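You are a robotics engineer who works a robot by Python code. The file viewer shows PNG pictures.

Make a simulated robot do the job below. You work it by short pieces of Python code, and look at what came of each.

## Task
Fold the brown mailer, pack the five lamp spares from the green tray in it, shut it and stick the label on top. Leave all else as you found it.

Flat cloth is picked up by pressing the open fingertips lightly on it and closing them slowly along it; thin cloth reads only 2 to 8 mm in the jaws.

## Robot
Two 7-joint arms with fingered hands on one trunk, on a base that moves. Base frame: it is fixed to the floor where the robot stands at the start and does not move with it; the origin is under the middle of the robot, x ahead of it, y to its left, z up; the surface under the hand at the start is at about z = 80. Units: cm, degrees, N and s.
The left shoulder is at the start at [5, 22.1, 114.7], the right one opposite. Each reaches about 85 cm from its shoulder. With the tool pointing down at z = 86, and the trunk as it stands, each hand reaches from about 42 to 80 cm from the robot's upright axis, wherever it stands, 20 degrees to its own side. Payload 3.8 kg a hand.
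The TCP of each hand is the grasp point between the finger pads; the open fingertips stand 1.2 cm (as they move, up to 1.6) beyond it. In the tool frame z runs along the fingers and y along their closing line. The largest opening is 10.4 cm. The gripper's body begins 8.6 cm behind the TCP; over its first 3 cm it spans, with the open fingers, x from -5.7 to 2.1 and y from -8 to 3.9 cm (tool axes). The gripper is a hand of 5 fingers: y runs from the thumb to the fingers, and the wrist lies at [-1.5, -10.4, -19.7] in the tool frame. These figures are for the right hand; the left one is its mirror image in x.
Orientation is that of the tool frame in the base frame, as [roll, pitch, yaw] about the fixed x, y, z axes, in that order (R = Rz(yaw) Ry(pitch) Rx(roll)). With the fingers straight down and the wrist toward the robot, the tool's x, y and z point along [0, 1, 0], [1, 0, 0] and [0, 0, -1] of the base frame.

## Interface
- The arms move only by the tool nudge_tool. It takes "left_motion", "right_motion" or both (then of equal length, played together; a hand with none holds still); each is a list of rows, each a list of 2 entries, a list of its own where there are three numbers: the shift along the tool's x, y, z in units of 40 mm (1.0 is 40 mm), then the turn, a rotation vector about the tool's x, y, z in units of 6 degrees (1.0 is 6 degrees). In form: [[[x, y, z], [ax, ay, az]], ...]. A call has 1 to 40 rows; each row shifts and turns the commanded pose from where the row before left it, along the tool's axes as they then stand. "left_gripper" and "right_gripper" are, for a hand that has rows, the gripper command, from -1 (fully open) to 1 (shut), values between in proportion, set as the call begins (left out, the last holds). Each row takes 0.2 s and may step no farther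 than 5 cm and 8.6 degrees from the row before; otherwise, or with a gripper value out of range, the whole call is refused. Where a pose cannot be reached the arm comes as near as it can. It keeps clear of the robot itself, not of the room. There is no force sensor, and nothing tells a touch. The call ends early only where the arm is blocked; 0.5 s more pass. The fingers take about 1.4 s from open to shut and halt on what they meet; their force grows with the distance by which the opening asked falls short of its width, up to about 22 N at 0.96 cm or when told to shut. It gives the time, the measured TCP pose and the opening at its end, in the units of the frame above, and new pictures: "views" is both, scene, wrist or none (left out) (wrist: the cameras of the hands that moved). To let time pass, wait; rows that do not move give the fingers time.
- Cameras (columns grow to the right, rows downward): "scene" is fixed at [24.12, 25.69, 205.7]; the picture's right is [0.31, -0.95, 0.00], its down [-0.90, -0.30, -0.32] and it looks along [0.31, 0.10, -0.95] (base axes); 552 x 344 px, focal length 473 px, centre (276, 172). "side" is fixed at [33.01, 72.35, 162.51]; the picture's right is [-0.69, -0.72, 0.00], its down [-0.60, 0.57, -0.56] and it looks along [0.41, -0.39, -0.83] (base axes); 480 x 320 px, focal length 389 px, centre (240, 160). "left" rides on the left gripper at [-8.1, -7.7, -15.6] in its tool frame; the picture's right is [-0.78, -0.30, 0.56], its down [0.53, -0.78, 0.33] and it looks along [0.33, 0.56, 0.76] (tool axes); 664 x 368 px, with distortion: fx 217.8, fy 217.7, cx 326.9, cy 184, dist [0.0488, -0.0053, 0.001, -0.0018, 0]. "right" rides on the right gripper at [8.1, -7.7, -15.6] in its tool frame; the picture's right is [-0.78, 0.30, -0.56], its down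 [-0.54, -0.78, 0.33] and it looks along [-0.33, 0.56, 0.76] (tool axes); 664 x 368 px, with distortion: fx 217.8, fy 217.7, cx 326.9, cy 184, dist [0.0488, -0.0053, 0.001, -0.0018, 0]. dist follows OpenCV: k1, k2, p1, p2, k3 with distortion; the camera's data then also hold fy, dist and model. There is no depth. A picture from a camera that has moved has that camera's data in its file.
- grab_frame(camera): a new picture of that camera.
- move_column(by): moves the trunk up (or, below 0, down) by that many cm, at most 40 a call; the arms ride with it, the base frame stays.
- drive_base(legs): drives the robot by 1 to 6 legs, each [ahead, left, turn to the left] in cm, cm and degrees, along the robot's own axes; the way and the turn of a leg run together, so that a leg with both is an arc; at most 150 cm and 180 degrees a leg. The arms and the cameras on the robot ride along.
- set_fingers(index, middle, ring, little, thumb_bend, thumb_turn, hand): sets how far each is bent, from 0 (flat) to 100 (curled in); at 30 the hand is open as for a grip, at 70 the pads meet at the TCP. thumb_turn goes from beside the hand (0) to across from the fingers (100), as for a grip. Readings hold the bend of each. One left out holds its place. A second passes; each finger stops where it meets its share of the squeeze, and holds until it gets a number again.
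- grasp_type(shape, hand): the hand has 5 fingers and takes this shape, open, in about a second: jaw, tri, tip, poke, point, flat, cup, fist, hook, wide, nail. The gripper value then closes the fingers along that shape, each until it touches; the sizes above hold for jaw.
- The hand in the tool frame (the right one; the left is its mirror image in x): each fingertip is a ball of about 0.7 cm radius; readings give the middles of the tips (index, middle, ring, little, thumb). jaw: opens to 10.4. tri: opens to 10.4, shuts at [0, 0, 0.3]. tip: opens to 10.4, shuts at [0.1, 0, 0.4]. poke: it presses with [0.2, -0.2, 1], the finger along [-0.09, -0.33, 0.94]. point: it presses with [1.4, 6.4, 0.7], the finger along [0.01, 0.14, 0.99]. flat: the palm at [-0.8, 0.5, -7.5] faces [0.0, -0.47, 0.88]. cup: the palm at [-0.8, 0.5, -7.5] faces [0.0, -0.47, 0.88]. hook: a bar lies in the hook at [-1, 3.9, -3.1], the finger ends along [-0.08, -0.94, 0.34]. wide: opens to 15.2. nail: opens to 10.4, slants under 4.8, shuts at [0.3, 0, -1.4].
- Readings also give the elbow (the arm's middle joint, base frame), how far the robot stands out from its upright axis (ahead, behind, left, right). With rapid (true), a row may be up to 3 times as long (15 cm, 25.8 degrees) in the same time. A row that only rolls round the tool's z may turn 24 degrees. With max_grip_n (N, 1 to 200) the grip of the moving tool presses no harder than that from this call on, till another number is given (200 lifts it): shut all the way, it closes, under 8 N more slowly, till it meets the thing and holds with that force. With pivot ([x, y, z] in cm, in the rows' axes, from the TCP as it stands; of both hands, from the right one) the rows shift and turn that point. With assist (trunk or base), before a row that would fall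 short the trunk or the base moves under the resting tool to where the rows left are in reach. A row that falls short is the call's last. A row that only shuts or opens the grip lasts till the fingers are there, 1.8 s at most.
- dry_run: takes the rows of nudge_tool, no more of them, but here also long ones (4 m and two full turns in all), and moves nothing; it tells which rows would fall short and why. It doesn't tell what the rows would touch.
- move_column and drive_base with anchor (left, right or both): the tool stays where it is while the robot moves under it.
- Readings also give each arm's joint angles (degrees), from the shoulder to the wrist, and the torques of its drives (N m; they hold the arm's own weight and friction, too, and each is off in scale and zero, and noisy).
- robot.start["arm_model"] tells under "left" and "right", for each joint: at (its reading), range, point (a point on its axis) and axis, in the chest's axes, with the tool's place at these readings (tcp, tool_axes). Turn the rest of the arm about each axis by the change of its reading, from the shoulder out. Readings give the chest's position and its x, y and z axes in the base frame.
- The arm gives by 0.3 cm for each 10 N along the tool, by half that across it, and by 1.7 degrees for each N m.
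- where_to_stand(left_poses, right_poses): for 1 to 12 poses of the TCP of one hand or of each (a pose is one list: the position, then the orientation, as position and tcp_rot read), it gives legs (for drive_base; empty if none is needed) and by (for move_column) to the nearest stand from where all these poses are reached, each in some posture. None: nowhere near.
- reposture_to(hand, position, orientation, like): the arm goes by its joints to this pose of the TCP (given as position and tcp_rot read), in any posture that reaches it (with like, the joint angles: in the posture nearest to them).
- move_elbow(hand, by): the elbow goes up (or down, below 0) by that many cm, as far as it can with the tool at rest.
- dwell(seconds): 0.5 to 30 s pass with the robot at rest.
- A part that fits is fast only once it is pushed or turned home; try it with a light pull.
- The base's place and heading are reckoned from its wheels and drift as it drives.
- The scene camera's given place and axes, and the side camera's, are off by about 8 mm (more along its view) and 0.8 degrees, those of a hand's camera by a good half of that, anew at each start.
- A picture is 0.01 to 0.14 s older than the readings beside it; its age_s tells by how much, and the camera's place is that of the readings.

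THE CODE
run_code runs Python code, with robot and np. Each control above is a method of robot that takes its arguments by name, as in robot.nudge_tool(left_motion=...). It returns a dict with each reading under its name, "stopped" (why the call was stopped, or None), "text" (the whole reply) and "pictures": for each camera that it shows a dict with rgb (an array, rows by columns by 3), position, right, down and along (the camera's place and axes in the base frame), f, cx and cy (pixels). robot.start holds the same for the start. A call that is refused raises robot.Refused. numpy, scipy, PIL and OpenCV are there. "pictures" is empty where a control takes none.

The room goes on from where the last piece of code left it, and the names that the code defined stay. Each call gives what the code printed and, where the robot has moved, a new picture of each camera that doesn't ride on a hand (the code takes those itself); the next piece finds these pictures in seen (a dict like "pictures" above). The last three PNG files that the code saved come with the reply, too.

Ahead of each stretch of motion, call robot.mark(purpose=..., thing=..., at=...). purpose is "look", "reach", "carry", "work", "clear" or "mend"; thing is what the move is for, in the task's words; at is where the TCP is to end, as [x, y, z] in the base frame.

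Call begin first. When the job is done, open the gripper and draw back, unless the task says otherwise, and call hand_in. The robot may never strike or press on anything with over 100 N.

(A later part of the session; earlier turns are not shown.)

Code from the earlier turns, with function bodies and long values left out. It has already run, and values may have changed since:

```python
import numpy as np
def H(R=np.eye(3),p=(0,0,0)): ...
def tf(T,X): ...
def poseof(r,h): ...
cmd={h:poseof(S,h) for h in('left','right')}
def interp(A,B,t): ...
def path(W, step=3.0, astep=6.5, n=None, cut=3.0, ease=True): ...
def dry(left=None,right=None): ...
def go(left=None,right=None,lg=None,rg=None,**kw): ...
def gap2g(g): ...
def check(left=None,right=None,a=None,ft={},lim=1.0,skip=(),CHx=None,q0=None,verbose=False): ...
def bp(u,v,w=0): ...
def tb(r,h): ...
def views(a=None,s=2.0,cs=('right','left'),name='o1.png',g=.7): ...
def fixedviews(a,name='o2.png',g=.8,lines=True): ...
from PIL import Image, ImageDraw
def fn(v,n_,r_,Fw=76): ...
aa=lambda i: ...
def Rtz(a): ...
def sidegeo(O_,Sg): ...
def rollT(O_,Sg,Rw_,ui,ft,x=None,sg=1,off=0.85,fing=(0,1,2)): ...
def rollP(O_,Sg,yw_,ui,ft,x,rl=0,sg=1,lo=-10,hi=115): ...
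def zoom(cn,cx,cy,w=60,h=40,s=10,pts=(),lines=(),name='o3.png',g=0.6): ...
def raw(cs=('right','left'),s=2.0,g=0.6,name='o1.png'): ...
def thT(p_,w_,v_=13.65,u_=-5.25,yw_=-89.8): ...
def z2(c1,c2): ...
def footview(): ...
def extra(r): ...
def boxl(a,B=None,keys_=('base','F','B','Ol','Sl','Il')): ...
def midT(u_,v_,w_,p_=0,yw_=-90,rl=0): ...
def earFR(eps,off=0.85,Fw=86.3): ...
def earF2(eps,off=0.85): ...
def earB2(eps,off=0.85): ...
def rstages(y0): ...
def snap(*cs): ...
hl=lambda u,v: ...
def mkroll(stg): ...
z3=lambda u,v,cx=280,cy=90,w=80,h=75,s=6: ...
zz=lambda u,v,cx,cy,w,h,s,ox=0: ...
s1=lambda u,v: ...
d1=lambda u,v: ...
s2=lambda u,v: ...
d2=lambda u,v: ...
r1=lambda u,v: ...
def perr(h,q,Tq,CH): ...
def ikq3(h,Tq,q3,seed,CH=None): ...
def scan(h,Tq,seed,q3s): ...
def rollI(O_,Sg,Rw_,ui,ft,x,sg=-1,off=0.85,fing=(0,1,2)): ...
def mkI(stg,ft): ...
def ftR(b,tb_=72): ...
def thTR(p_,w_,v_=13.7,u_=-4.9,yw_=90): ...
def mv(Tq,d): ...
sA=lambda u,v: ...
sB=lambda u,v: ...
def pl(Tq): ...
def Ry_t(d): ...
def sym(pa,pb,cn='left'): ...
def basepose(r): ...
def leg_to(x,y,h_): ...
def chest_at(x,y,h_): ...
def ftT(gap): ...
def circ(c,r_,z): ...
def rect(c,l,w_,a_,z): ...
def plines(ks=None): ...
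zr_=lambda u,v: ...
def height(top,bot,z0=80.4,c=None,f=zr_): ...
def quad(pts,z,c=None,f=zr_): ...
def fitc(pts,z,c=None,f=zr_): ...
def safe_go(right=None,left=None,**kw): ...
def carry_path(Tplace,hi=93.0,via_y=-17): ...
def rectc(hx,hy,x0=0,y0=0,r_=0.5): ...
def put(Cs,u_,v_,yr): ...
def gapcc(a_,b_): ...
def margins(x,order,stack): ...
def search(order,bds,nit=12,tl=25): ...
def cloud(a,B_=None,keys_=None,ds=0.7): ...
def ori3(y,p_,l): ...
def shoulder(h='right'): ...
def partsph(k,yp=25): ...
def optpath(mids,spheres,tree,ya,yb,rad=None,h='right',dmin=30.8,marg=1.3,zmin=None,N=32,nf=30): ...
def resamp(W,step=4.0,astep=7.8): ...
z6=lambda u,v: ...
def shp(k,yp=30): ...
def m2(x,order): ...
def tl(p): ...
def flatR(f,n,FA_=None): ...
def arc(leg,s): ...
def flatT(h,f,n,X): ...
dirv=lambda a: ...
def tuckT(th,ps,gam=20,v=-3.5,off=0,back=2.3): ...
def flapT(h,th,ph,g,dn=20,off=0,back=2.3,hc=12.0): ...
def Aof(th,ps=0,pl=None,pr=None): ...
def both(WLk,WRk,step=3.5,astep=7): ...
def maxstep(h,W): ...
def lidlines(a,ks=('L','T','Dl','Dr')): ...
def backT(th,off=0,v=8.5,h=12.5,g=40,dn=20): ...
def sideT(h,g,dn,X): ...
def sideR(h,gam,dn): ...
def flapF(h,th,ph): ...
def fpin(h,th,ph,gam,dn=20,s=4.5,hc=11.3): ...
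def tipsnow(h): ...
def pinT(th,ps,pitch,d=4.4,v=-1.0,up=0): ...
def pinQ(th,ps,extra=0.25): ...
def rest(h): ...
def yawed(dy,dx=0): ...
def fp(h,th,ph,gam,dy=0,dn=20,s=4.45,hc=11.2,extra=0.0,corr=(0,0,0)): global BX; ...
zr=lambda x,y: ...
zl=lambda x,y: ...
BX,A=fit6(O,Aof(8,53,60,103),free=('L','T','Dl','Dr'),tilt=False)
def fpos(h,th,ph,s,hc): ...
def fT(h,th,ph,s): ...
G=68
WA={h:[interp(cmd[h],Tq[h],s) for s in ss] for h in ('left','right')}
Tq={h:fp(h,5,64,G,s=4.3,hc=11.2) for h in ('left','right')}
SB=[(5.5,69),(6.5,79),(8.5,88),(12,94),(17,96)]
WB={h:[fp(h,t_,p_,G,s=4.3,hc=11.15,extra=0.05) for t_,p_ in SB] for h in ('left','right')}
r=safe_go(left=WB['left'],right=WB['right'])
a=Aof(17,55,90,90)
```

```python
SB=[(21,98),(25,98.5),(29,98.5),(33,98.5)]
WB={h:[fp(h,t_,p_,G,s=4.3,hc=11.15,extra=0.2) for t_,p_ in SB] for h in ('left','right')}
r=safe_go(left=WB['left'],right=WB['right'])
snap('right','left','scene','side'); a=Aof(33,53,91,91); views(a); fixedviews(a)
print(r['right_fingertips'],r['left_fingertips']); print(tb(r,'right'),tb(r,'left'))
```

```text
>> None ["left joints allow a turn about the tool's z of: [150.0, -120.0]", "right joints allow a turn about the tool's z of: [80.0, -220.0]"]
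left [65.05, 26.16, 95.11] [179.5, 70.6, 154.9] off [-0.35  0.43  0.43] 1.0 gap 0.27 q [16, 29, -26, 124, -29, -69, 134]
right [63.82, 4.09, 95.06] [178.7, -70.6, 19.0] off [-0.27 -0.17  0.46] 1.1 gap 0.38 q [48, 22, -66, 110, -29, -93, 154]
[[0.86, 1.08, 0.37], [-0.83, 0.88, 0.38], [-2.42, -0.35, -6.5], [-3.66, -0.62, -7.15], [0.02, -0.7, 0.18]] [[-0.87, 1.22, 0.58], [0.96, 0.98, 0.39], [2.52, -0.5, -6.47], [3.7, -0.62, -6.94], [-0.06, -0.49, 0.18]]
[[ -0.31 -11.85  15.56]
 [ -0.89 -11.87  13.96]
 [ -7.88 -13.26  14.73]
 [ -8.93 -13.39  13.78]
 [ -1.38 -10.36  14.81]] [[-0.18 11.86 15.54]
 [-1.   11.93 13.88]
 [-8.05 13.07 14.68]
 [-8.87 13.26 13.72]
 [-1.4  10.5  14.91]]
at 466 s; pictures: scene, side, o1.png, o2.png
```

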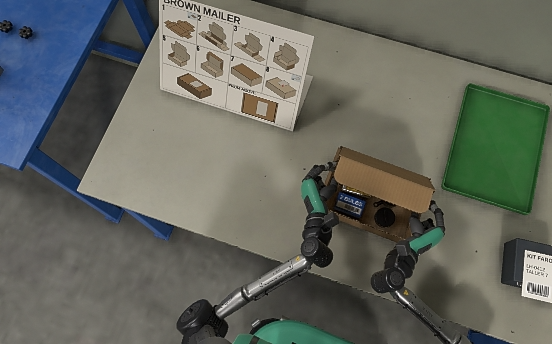

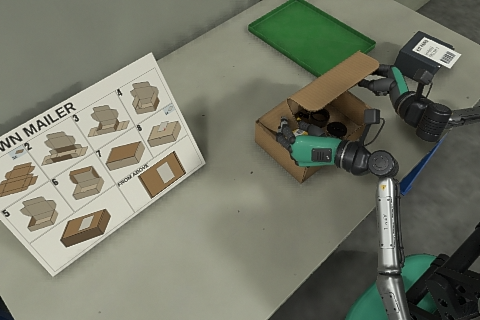

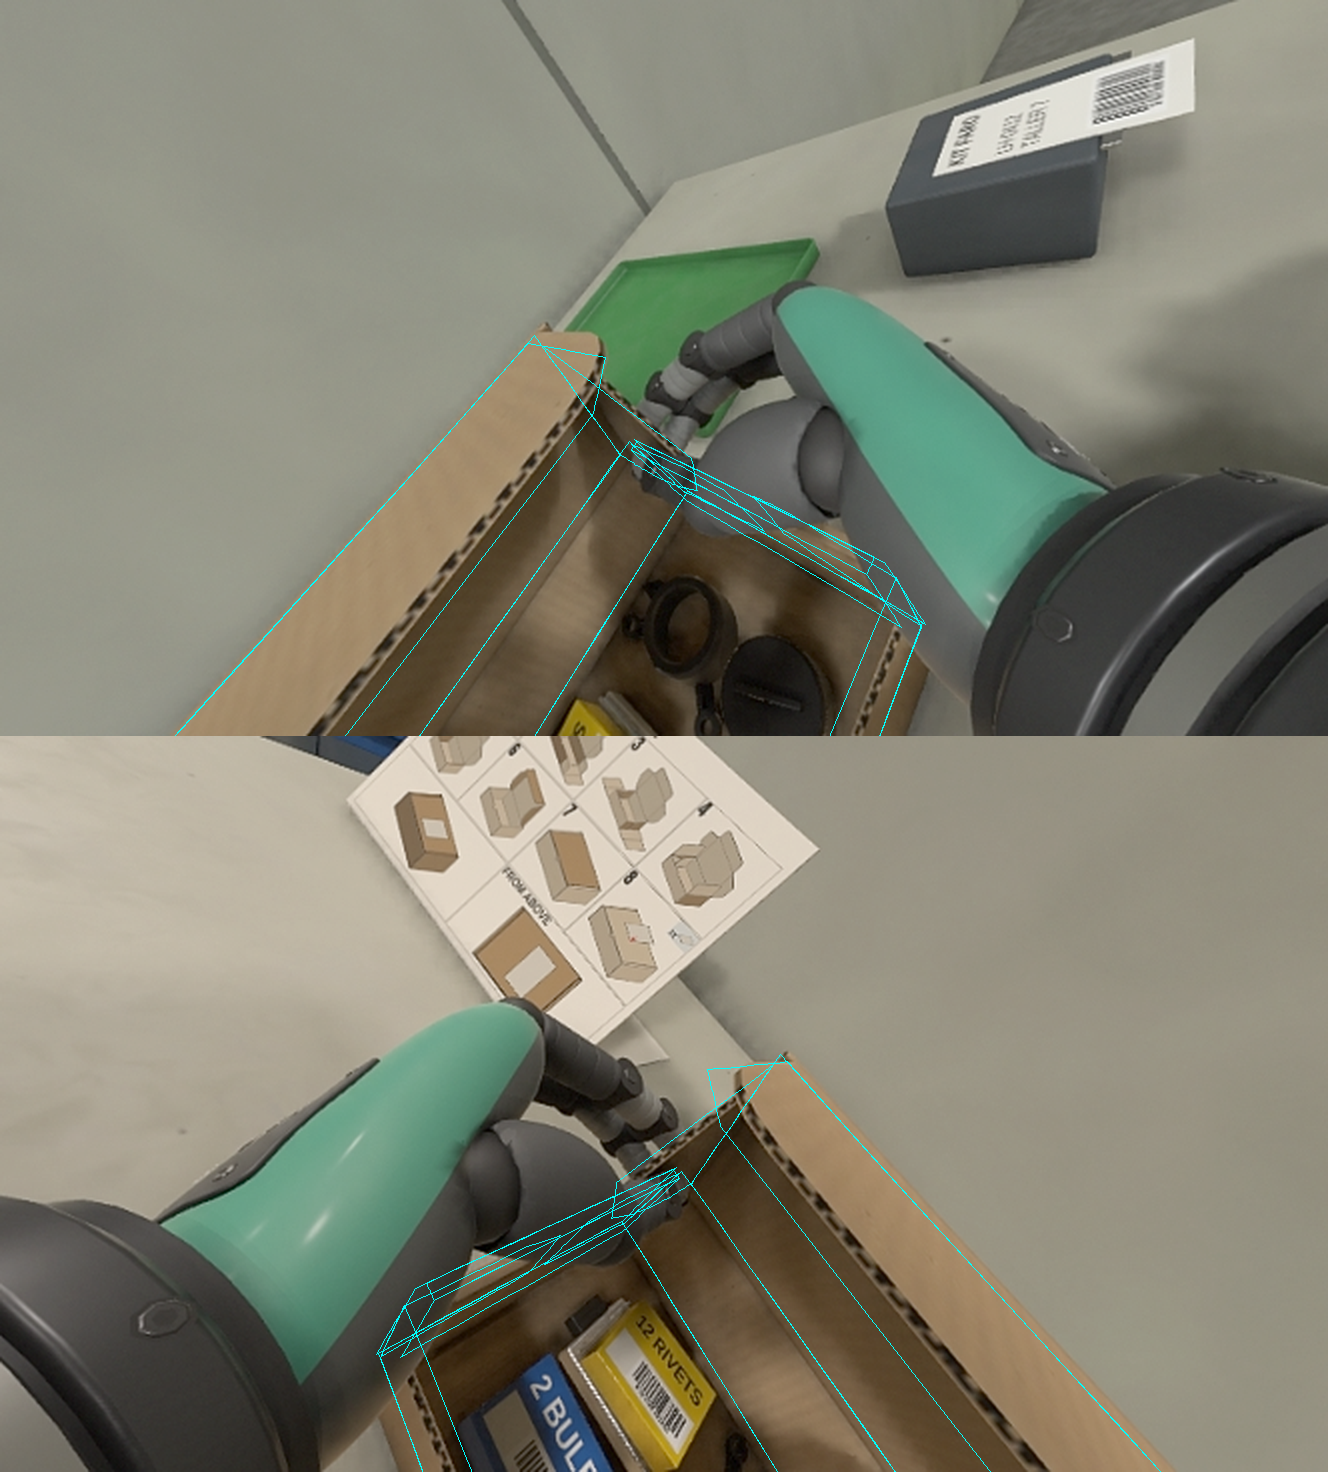

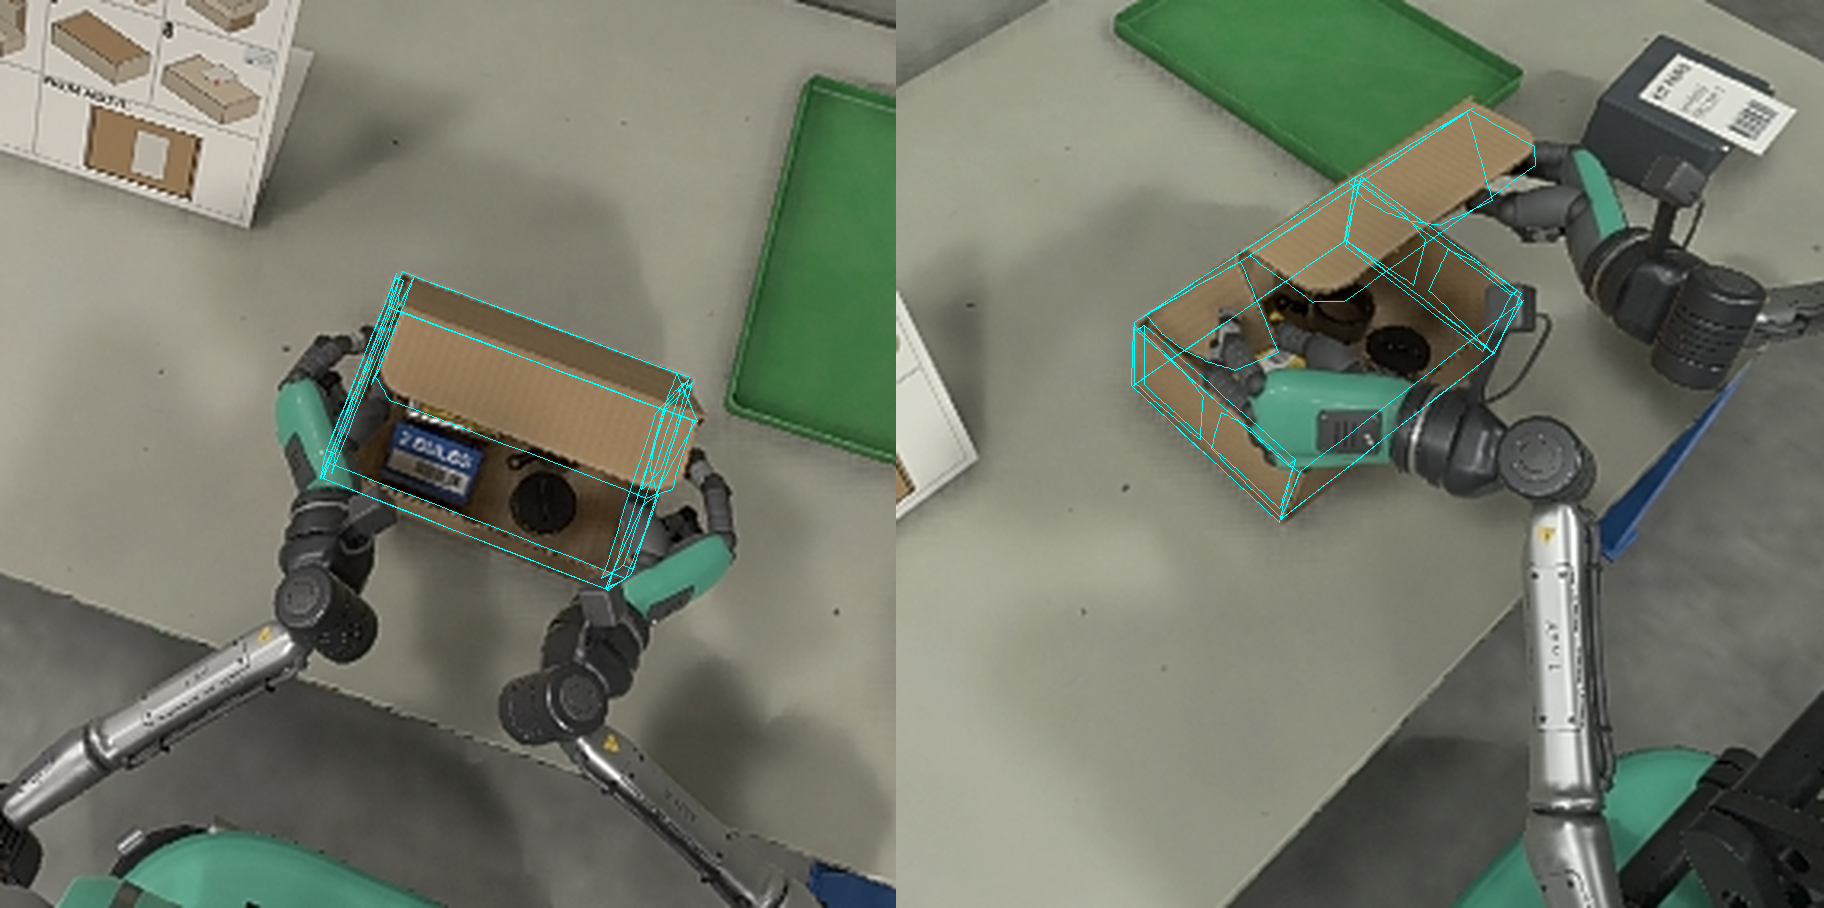

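```python
SB=[(37,98.5),(41,98),(45,97.5),(49,97)]
WB={h:[fp(h,t_,p_,G,s=4.3,hc=11.15,extra=0.25) for t_,p_ in SB] for h in ('left','right')}
FTn={h:np.array(r[h+'_fingertips']) for h in ('left','right')}
check(WB['left'][-1:],WB['right'][-1:],Aof(48,49,92,92),ft=FTn,lim=1.6,skip=('Dl','Dr'))
r=safe_go(left=WB['left'],right=WB['right'])
snap('right','left','scene','side'); a=Aof(48,49,91,91); views(a); fixedviews(a)
print(r['right_fingertips'],r['left_fingertips']); print(tb(r,'right'),tb(r,'left'))
```

```text
rows 1 ik err {'left': np.float64(0.0), 'right': np.float64(0.0)} end q {'left': [11, 29, -27, 123, -33, -65, 137], 'right': [44, 22, -67, 109, -32, -91, 156]}
  
>> None ["left joints allow a turn about the tool's z of: [160.0, -130.0]", "right joints allow a turn about the tool's z of: [80.0, -360.0]"]
left [63.59, 26.26, 92.13] [179.9, 70.5, 155.1] off [-0.25  0.32  0.44] 0.8 gap 0.3 q [11, 29, -27, 124, -33, -66, 138]
right [62.26, 3.99, 91.88] [179.1, -70.4, 18.8] off [-0.25 -0.25  0.27] 0.8 gap 0.38 q [42, 22, -65, 110, -34, -91, 155]
[[0.86, 1.08, 0.37], [-0.91, 0.85, 0.28], [-2.42, -0.35, -6.5], [-3.66, -0.62, -7.15], [0.05, -0.72, 0.3]] [[-0.87, 1.22, 0.58], [0.89, 0.89, 0.29], [2.52, -0.5, -6.47], [3.7, -0.62, -6.94], [0.03, -0.62, 0.19]]
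[[ -1.86 -12.04  12.37]
 [ -2.57 -12.08  10.73]
 [ -9.43 -13.48  11.58]
 [-10.48 -13.6   10.63]
 [ -2.83 -10.49  11.62]] [[ -1.64  11.87  12.56]
 [ -2.56  11.88  10.99]
 [ -9.51  13.1   11.71]
 [-10.33  13.29  10.76]
 [ -2.93  10.4   11.84]]
at 467 s; pictures: scene, side, o1.png, o2.png
```

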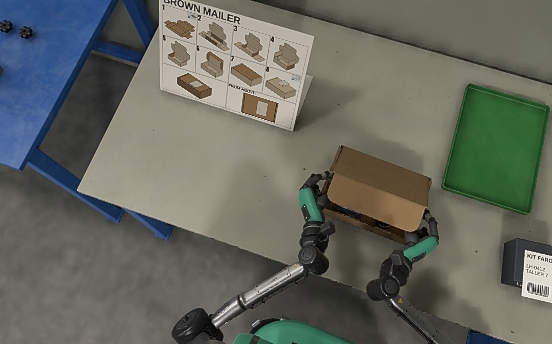

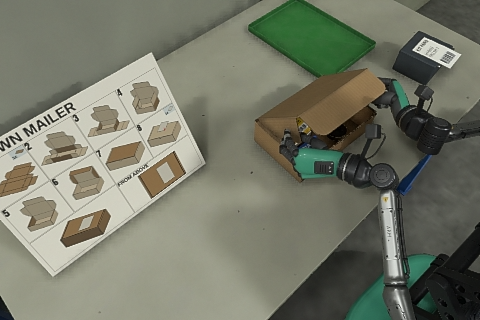

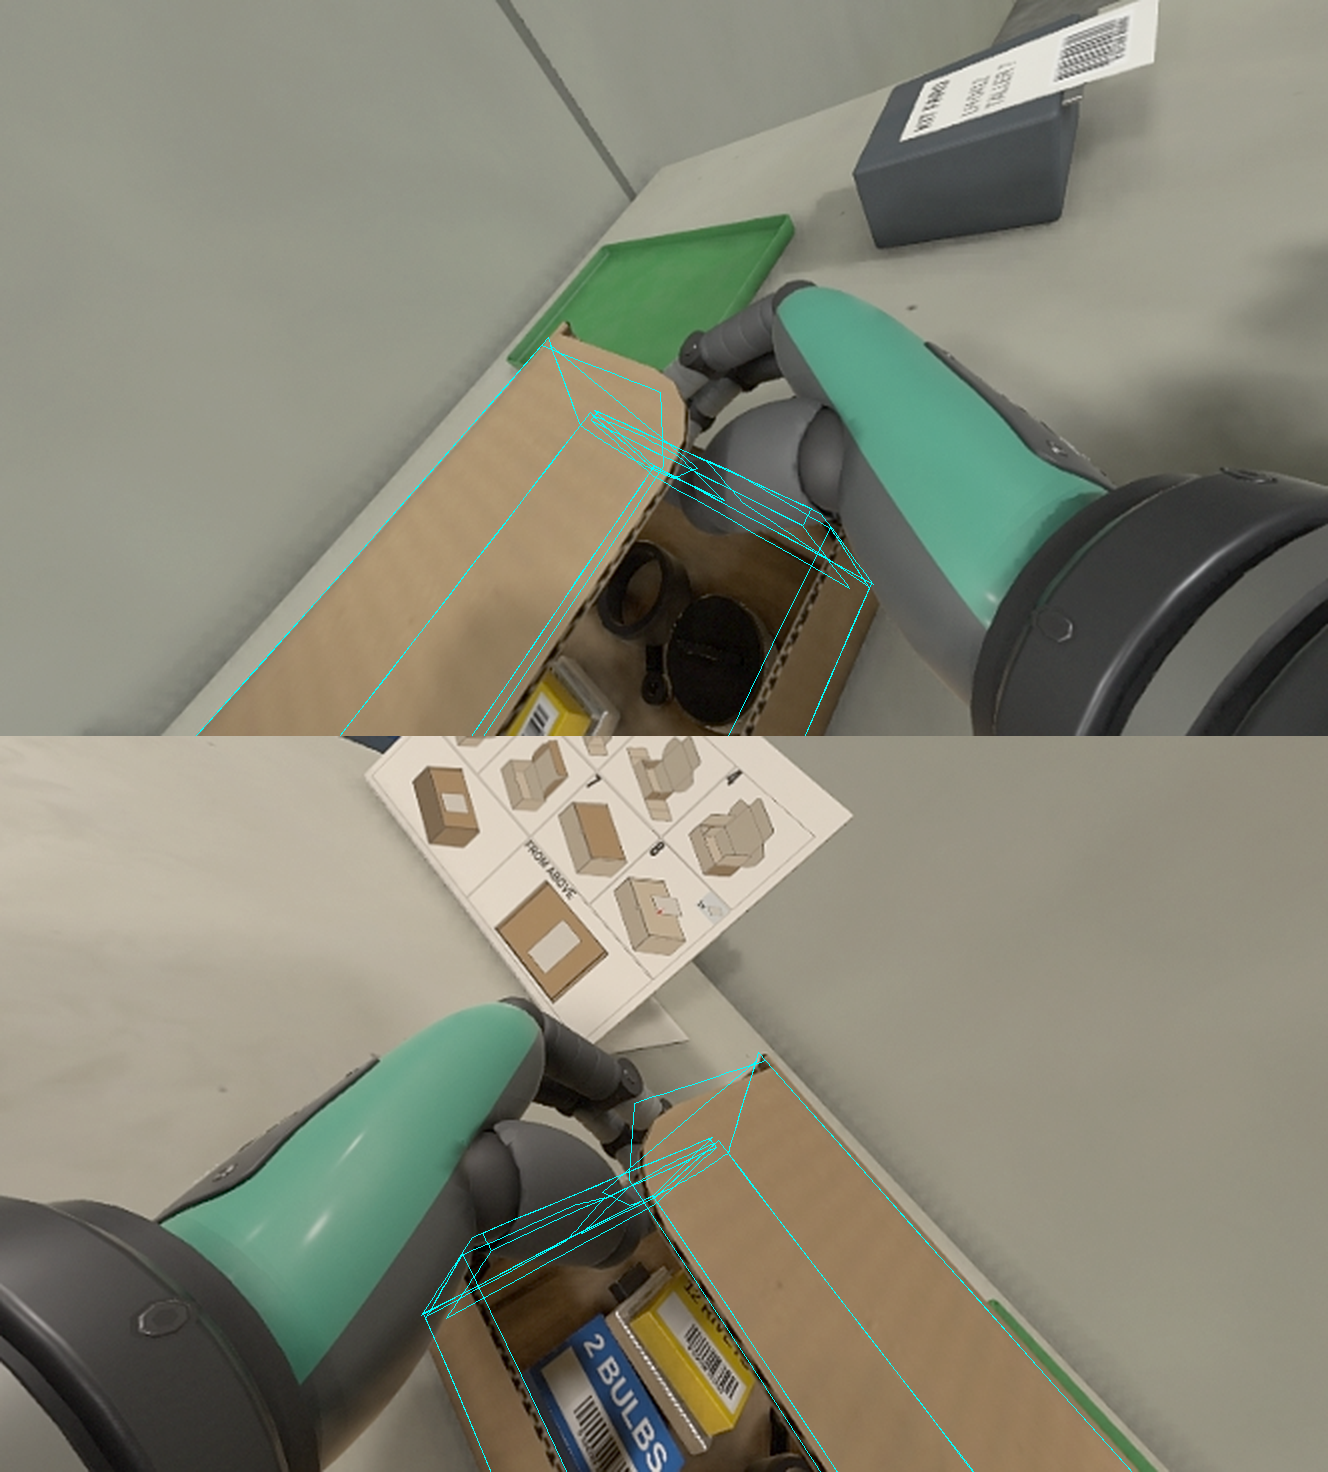

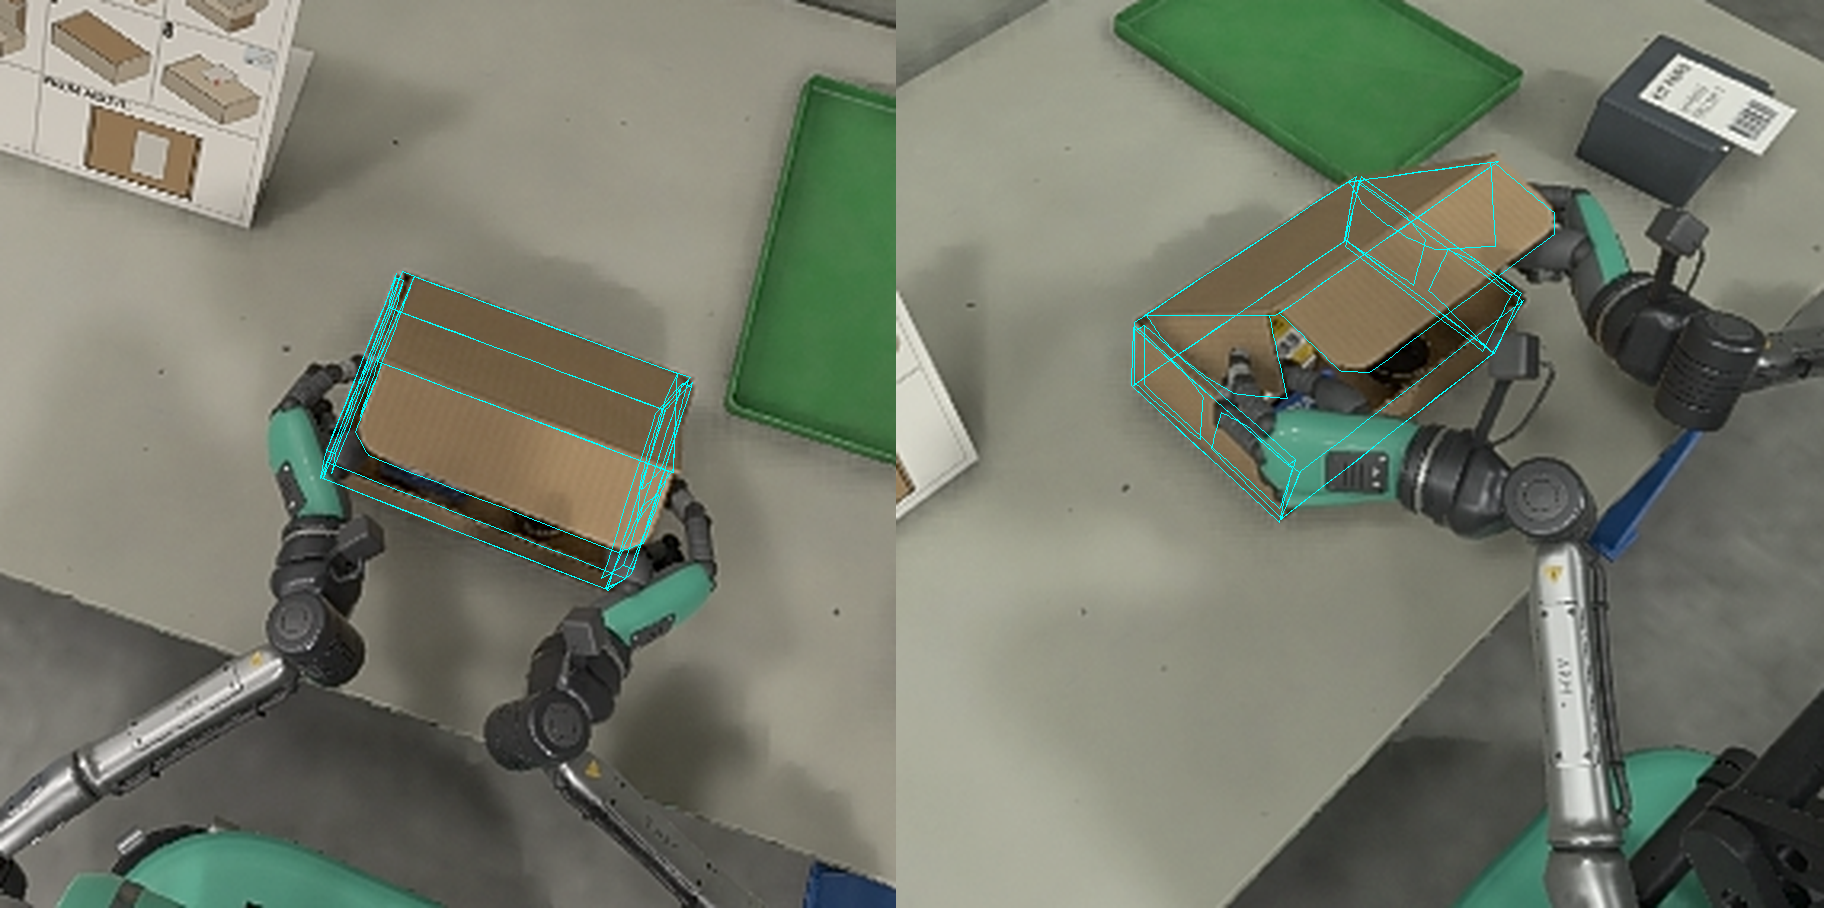

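```python
ub=BX[:3,0]; vb=BX[:3,1]; wb=np.array([0,0,1.])
def rb(Tq,u=0,v=0,w=0): return mv(Tq,u*ub+v*vb+w*wb)
L0,R0_=cmd['left'],cmd['right']
Lo=rb(L0,-0.2,0.9,0.4); Ro=rb(R0_,-0.2,-0.9,0.3)
def backR(gam=-20,dn=45,X=(9.65,-10.3,4.8),off=0,fy=5.95):
    R_=sideR('right',gam,dn); return H(R_,tf(BX,np.array(X)+[off,0,0])-R_@np.array([0,fy,0.35]))
FT4={'right':ftT(4.0),'left':ftT(4.0)*[-1,1,1]}
WL=[interp(L0,Lo,.5),Lo,Lo]+path([Lo,rb(Lo,-5,0,0.2),rb(Lo,-9.5,-0.5,1.5)],n=6)
WR=[interp(R0_,Ro,.5),Ro,Ro]+path([Ro,rb(Ro,-5,0,0.2),H(sideR('right',55,24),rb(Ro,-5.5,-7.5,0.8)[:3,3])],n=6,cut=1.5)
print(maxstep('left',WL),maxstep('right',WR))
for th in (48,40): check(WL[2:],WR[2:],Aof(th,49,85,85),ft=FT4,lim=1.0)
Tb=backR(off=0.8)
k1=H(sideR('right',15,36),bp(1.5,-20.5,8.5)); k2=rb(Tb,0.8,-4.5,1.5)
WR2=path([WR[-1],k1,k2,Tb],step=3,astep=7)
print(len(WR2),dry(right=WR+WR2)[:300])
check(None,WR2,Aof(45,49,85,85),ft={'right':ftT(10.4),'left':FT4['left']},lim=1.2,q0=None)
```

```text
(np.float64(2.3), np.float64(0.0)) (np.float64(2.7), np.float64(4.9))
rows 7 ik err {'left': np.float64(0.4), 'right': np.float64(0.0)} end q {'left': [-11, 26, -21, 141, -41, -64, 133], 'right': [25, 47, -50, 134, -22, -74, 147]}
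  l Dl/ring 0.49@0; r Dr/ring 0.79@0
rows 7 ik err {'left': np.float64(0.4), 'right': np.float64(0.0)} end q {'left': [-11, 26, -21, 141, -41, -64, 133], 'right': [25, 47, -50, 134, -22, -74, 147]}
  
15 every row is in reach
right fingertips at the last pose, as now bent (base frame): [[70.7, 3.5, 85.7], [70.8, 2.1, 84.5], [71.3, -3.9, 88.1], [71.5, -5.2, 87.7], [69.1, 2.3, 85.2]]
rows 15 ik err {'left': np.float64(0.0), 'right': np.float64(0.0)} end q {'left': [6, 19, -20, 123, -35, -60, 128], 'right': [73, 31, -75, 61, 117, -41, -1]}
  r B/index -0.03@14; r L/index 0.13@14; r Br/index 0.17@14; r Or/index 0.25@14; r Dr/index 0.29@14; r Fr/thumb_tip 0.35@14; l Dl/index_tip 0.45@14; l Dl/middle_tip 0.52@0; r Sr/index 0.61@14; r B/index_tip 0.67@14; r Ir/index 0.69@14; r Or/thumb_tip 0.74@14; l Dl/ring 0.78@0; l Sl/little 0.97@0; l Il/little 0.97@0; r Fr/thumb 0.97@14; l Ol/little 1.00@0; l Dl/index 1.07@0; r Br/index_tip 1.09@12; r B/middle_tip 1.17@14
at 467 s; pictures: scene, side
```

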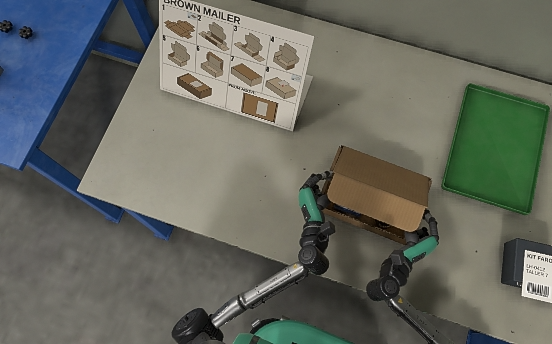

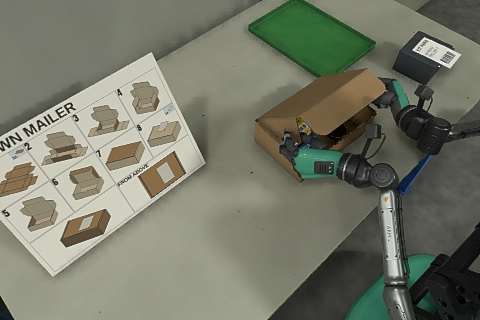

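```python
WL=[interp(L0,Lo,.5),Lo,Lo]+path([Lo,rb(Lo,-5,0,0.2),H(sideR('left',58,24),rb(Lo,-5.3,7.0,1.5)[:3,3])],n=6,cut=1.5)
for th in (48,40): check(WL[2:],WR[2:],Aof(th,49,85,85),ft=FT4,lim=1.0)
robot.mark(purpose='clear',thing='dust flaps of the mailer lid',at=[round(float(v),1) for v in WR[-1][:3,3]])
r=safe_go(left=WL,right=WR,lg=gap2g(4.0),rg=gap2g(4.0),max_grip_n=200)
snap('right','left','scene','side'); a=Aof(45,49,85,85); views(a); fixedviews(a)
```

```text
rows 7 ik err {'left': np.float64(0.0), 'right': np.float64(0.0)} end q {'left': [-12, 48, 0, 136, -8, -51, 131], 'right': [25, 47, -50, 134, -22, -74, 147]}
  l Dl/ring 0.49@0; r Dr/ring 0.79@0
rows 7 ik err {'left': np.float64(0.0), 'right': np.float64(0.0)} end q {'left': [-12, 48, 0, 136, -8, -51, 131], 'right': [25, 47, -50, 134, -22, -74, 147]}
  
>> None ["left joints allow a turn about the tool's z of: [50.0, -100.0]", "right joints allow a turn about the tool's z of: [100.0, -150.0]"]
left [58.83, 34.21, 93.6] [-179.9, 65.9, 144.8] off [0.01 0.05 0.01] 0.2 gap 4.11 q [-12, 56, -2, 137, -9, -52, 139]
right [56.21, -3.9, 92.81] [179.5, -66.2, 32.1] off [-0.1 -0.1  0.1] 0.3 gap 4.03 q [31, 50, -55, 135, -21, -76, 151]
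at 469 s; pictures: scene, side, o1.png, o2.png
```

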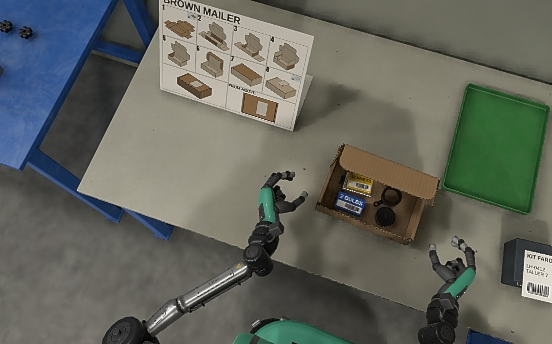

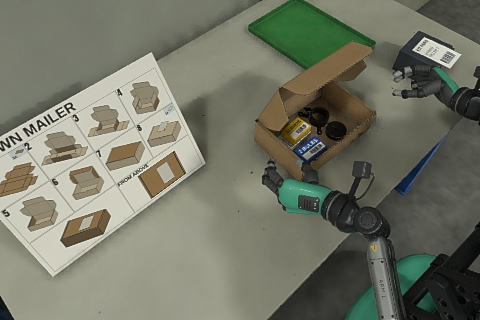

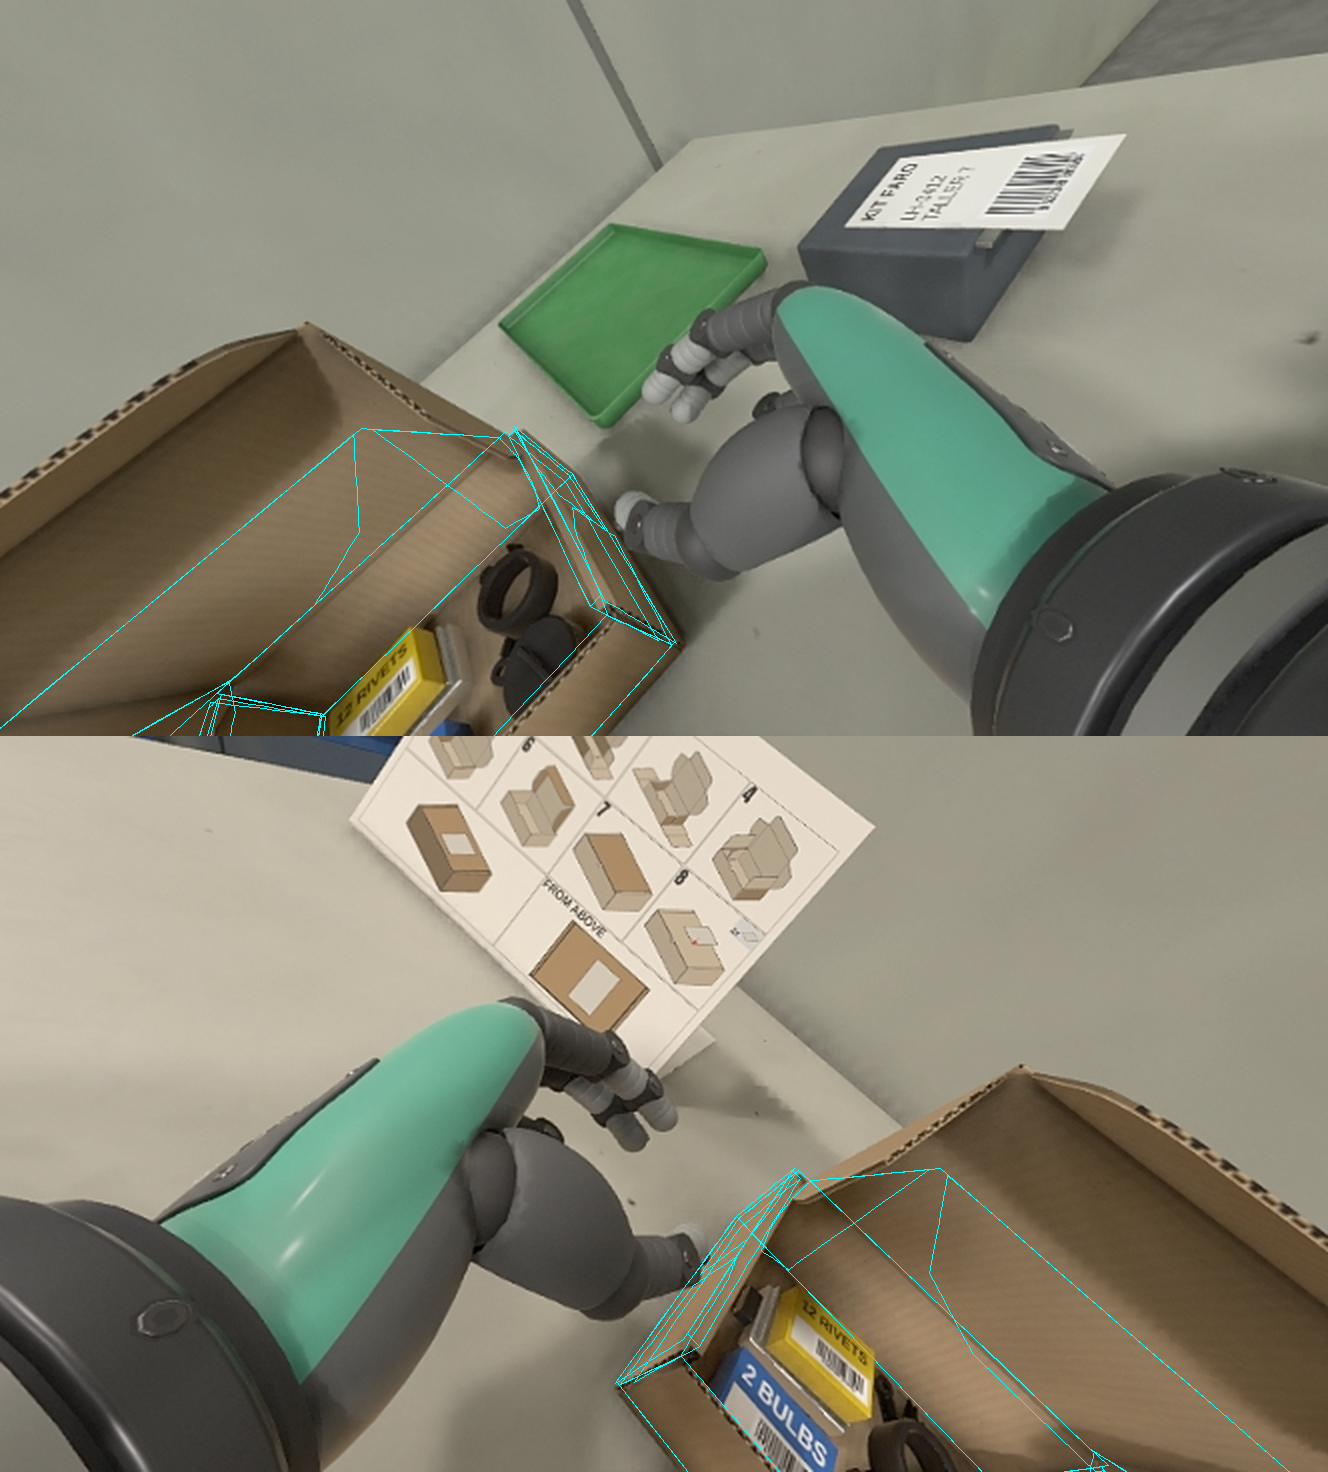

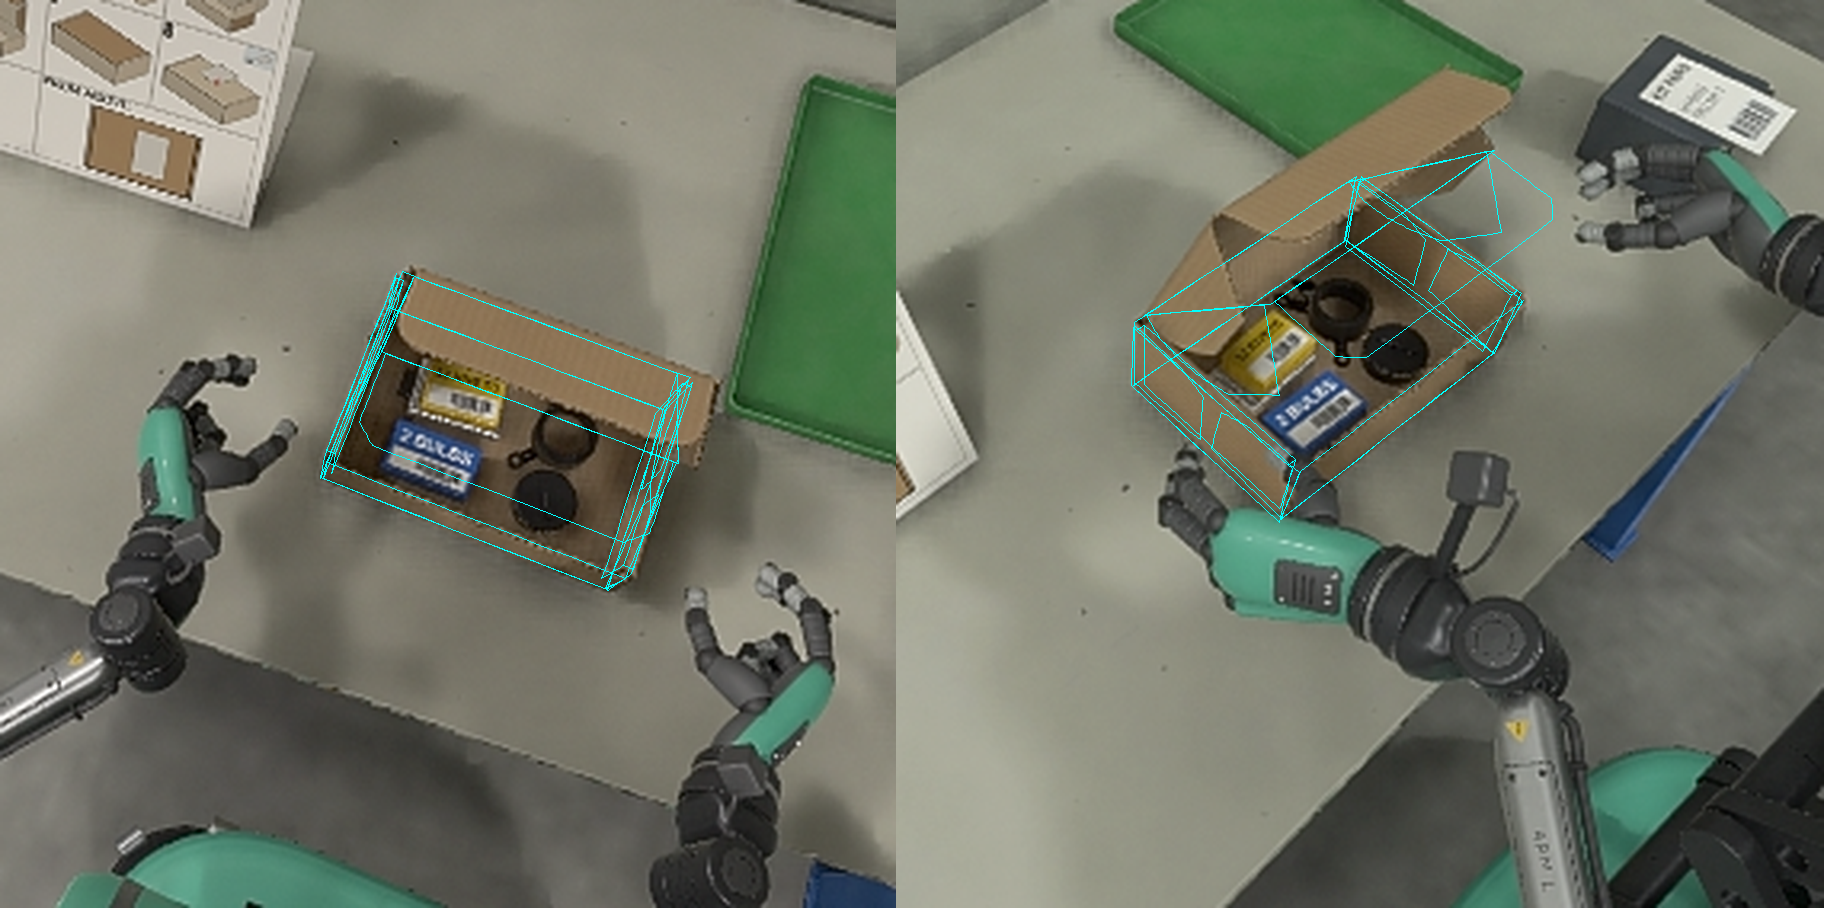

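```python
I1=zoom('right',215,205,85,60,8,name=None,g=.7); I2=zoom('left',455,215,85,60,8,name=None,g=.7)
o=Image.new('RGB',(1360,1920)); o.paste(I1,(0,0)); o.paste(I2,(0,960)); o.save('o3.png'); fixedviews(a,lines=False)
```

```text
at 469 s; pictures: o3.png, o2.png
```

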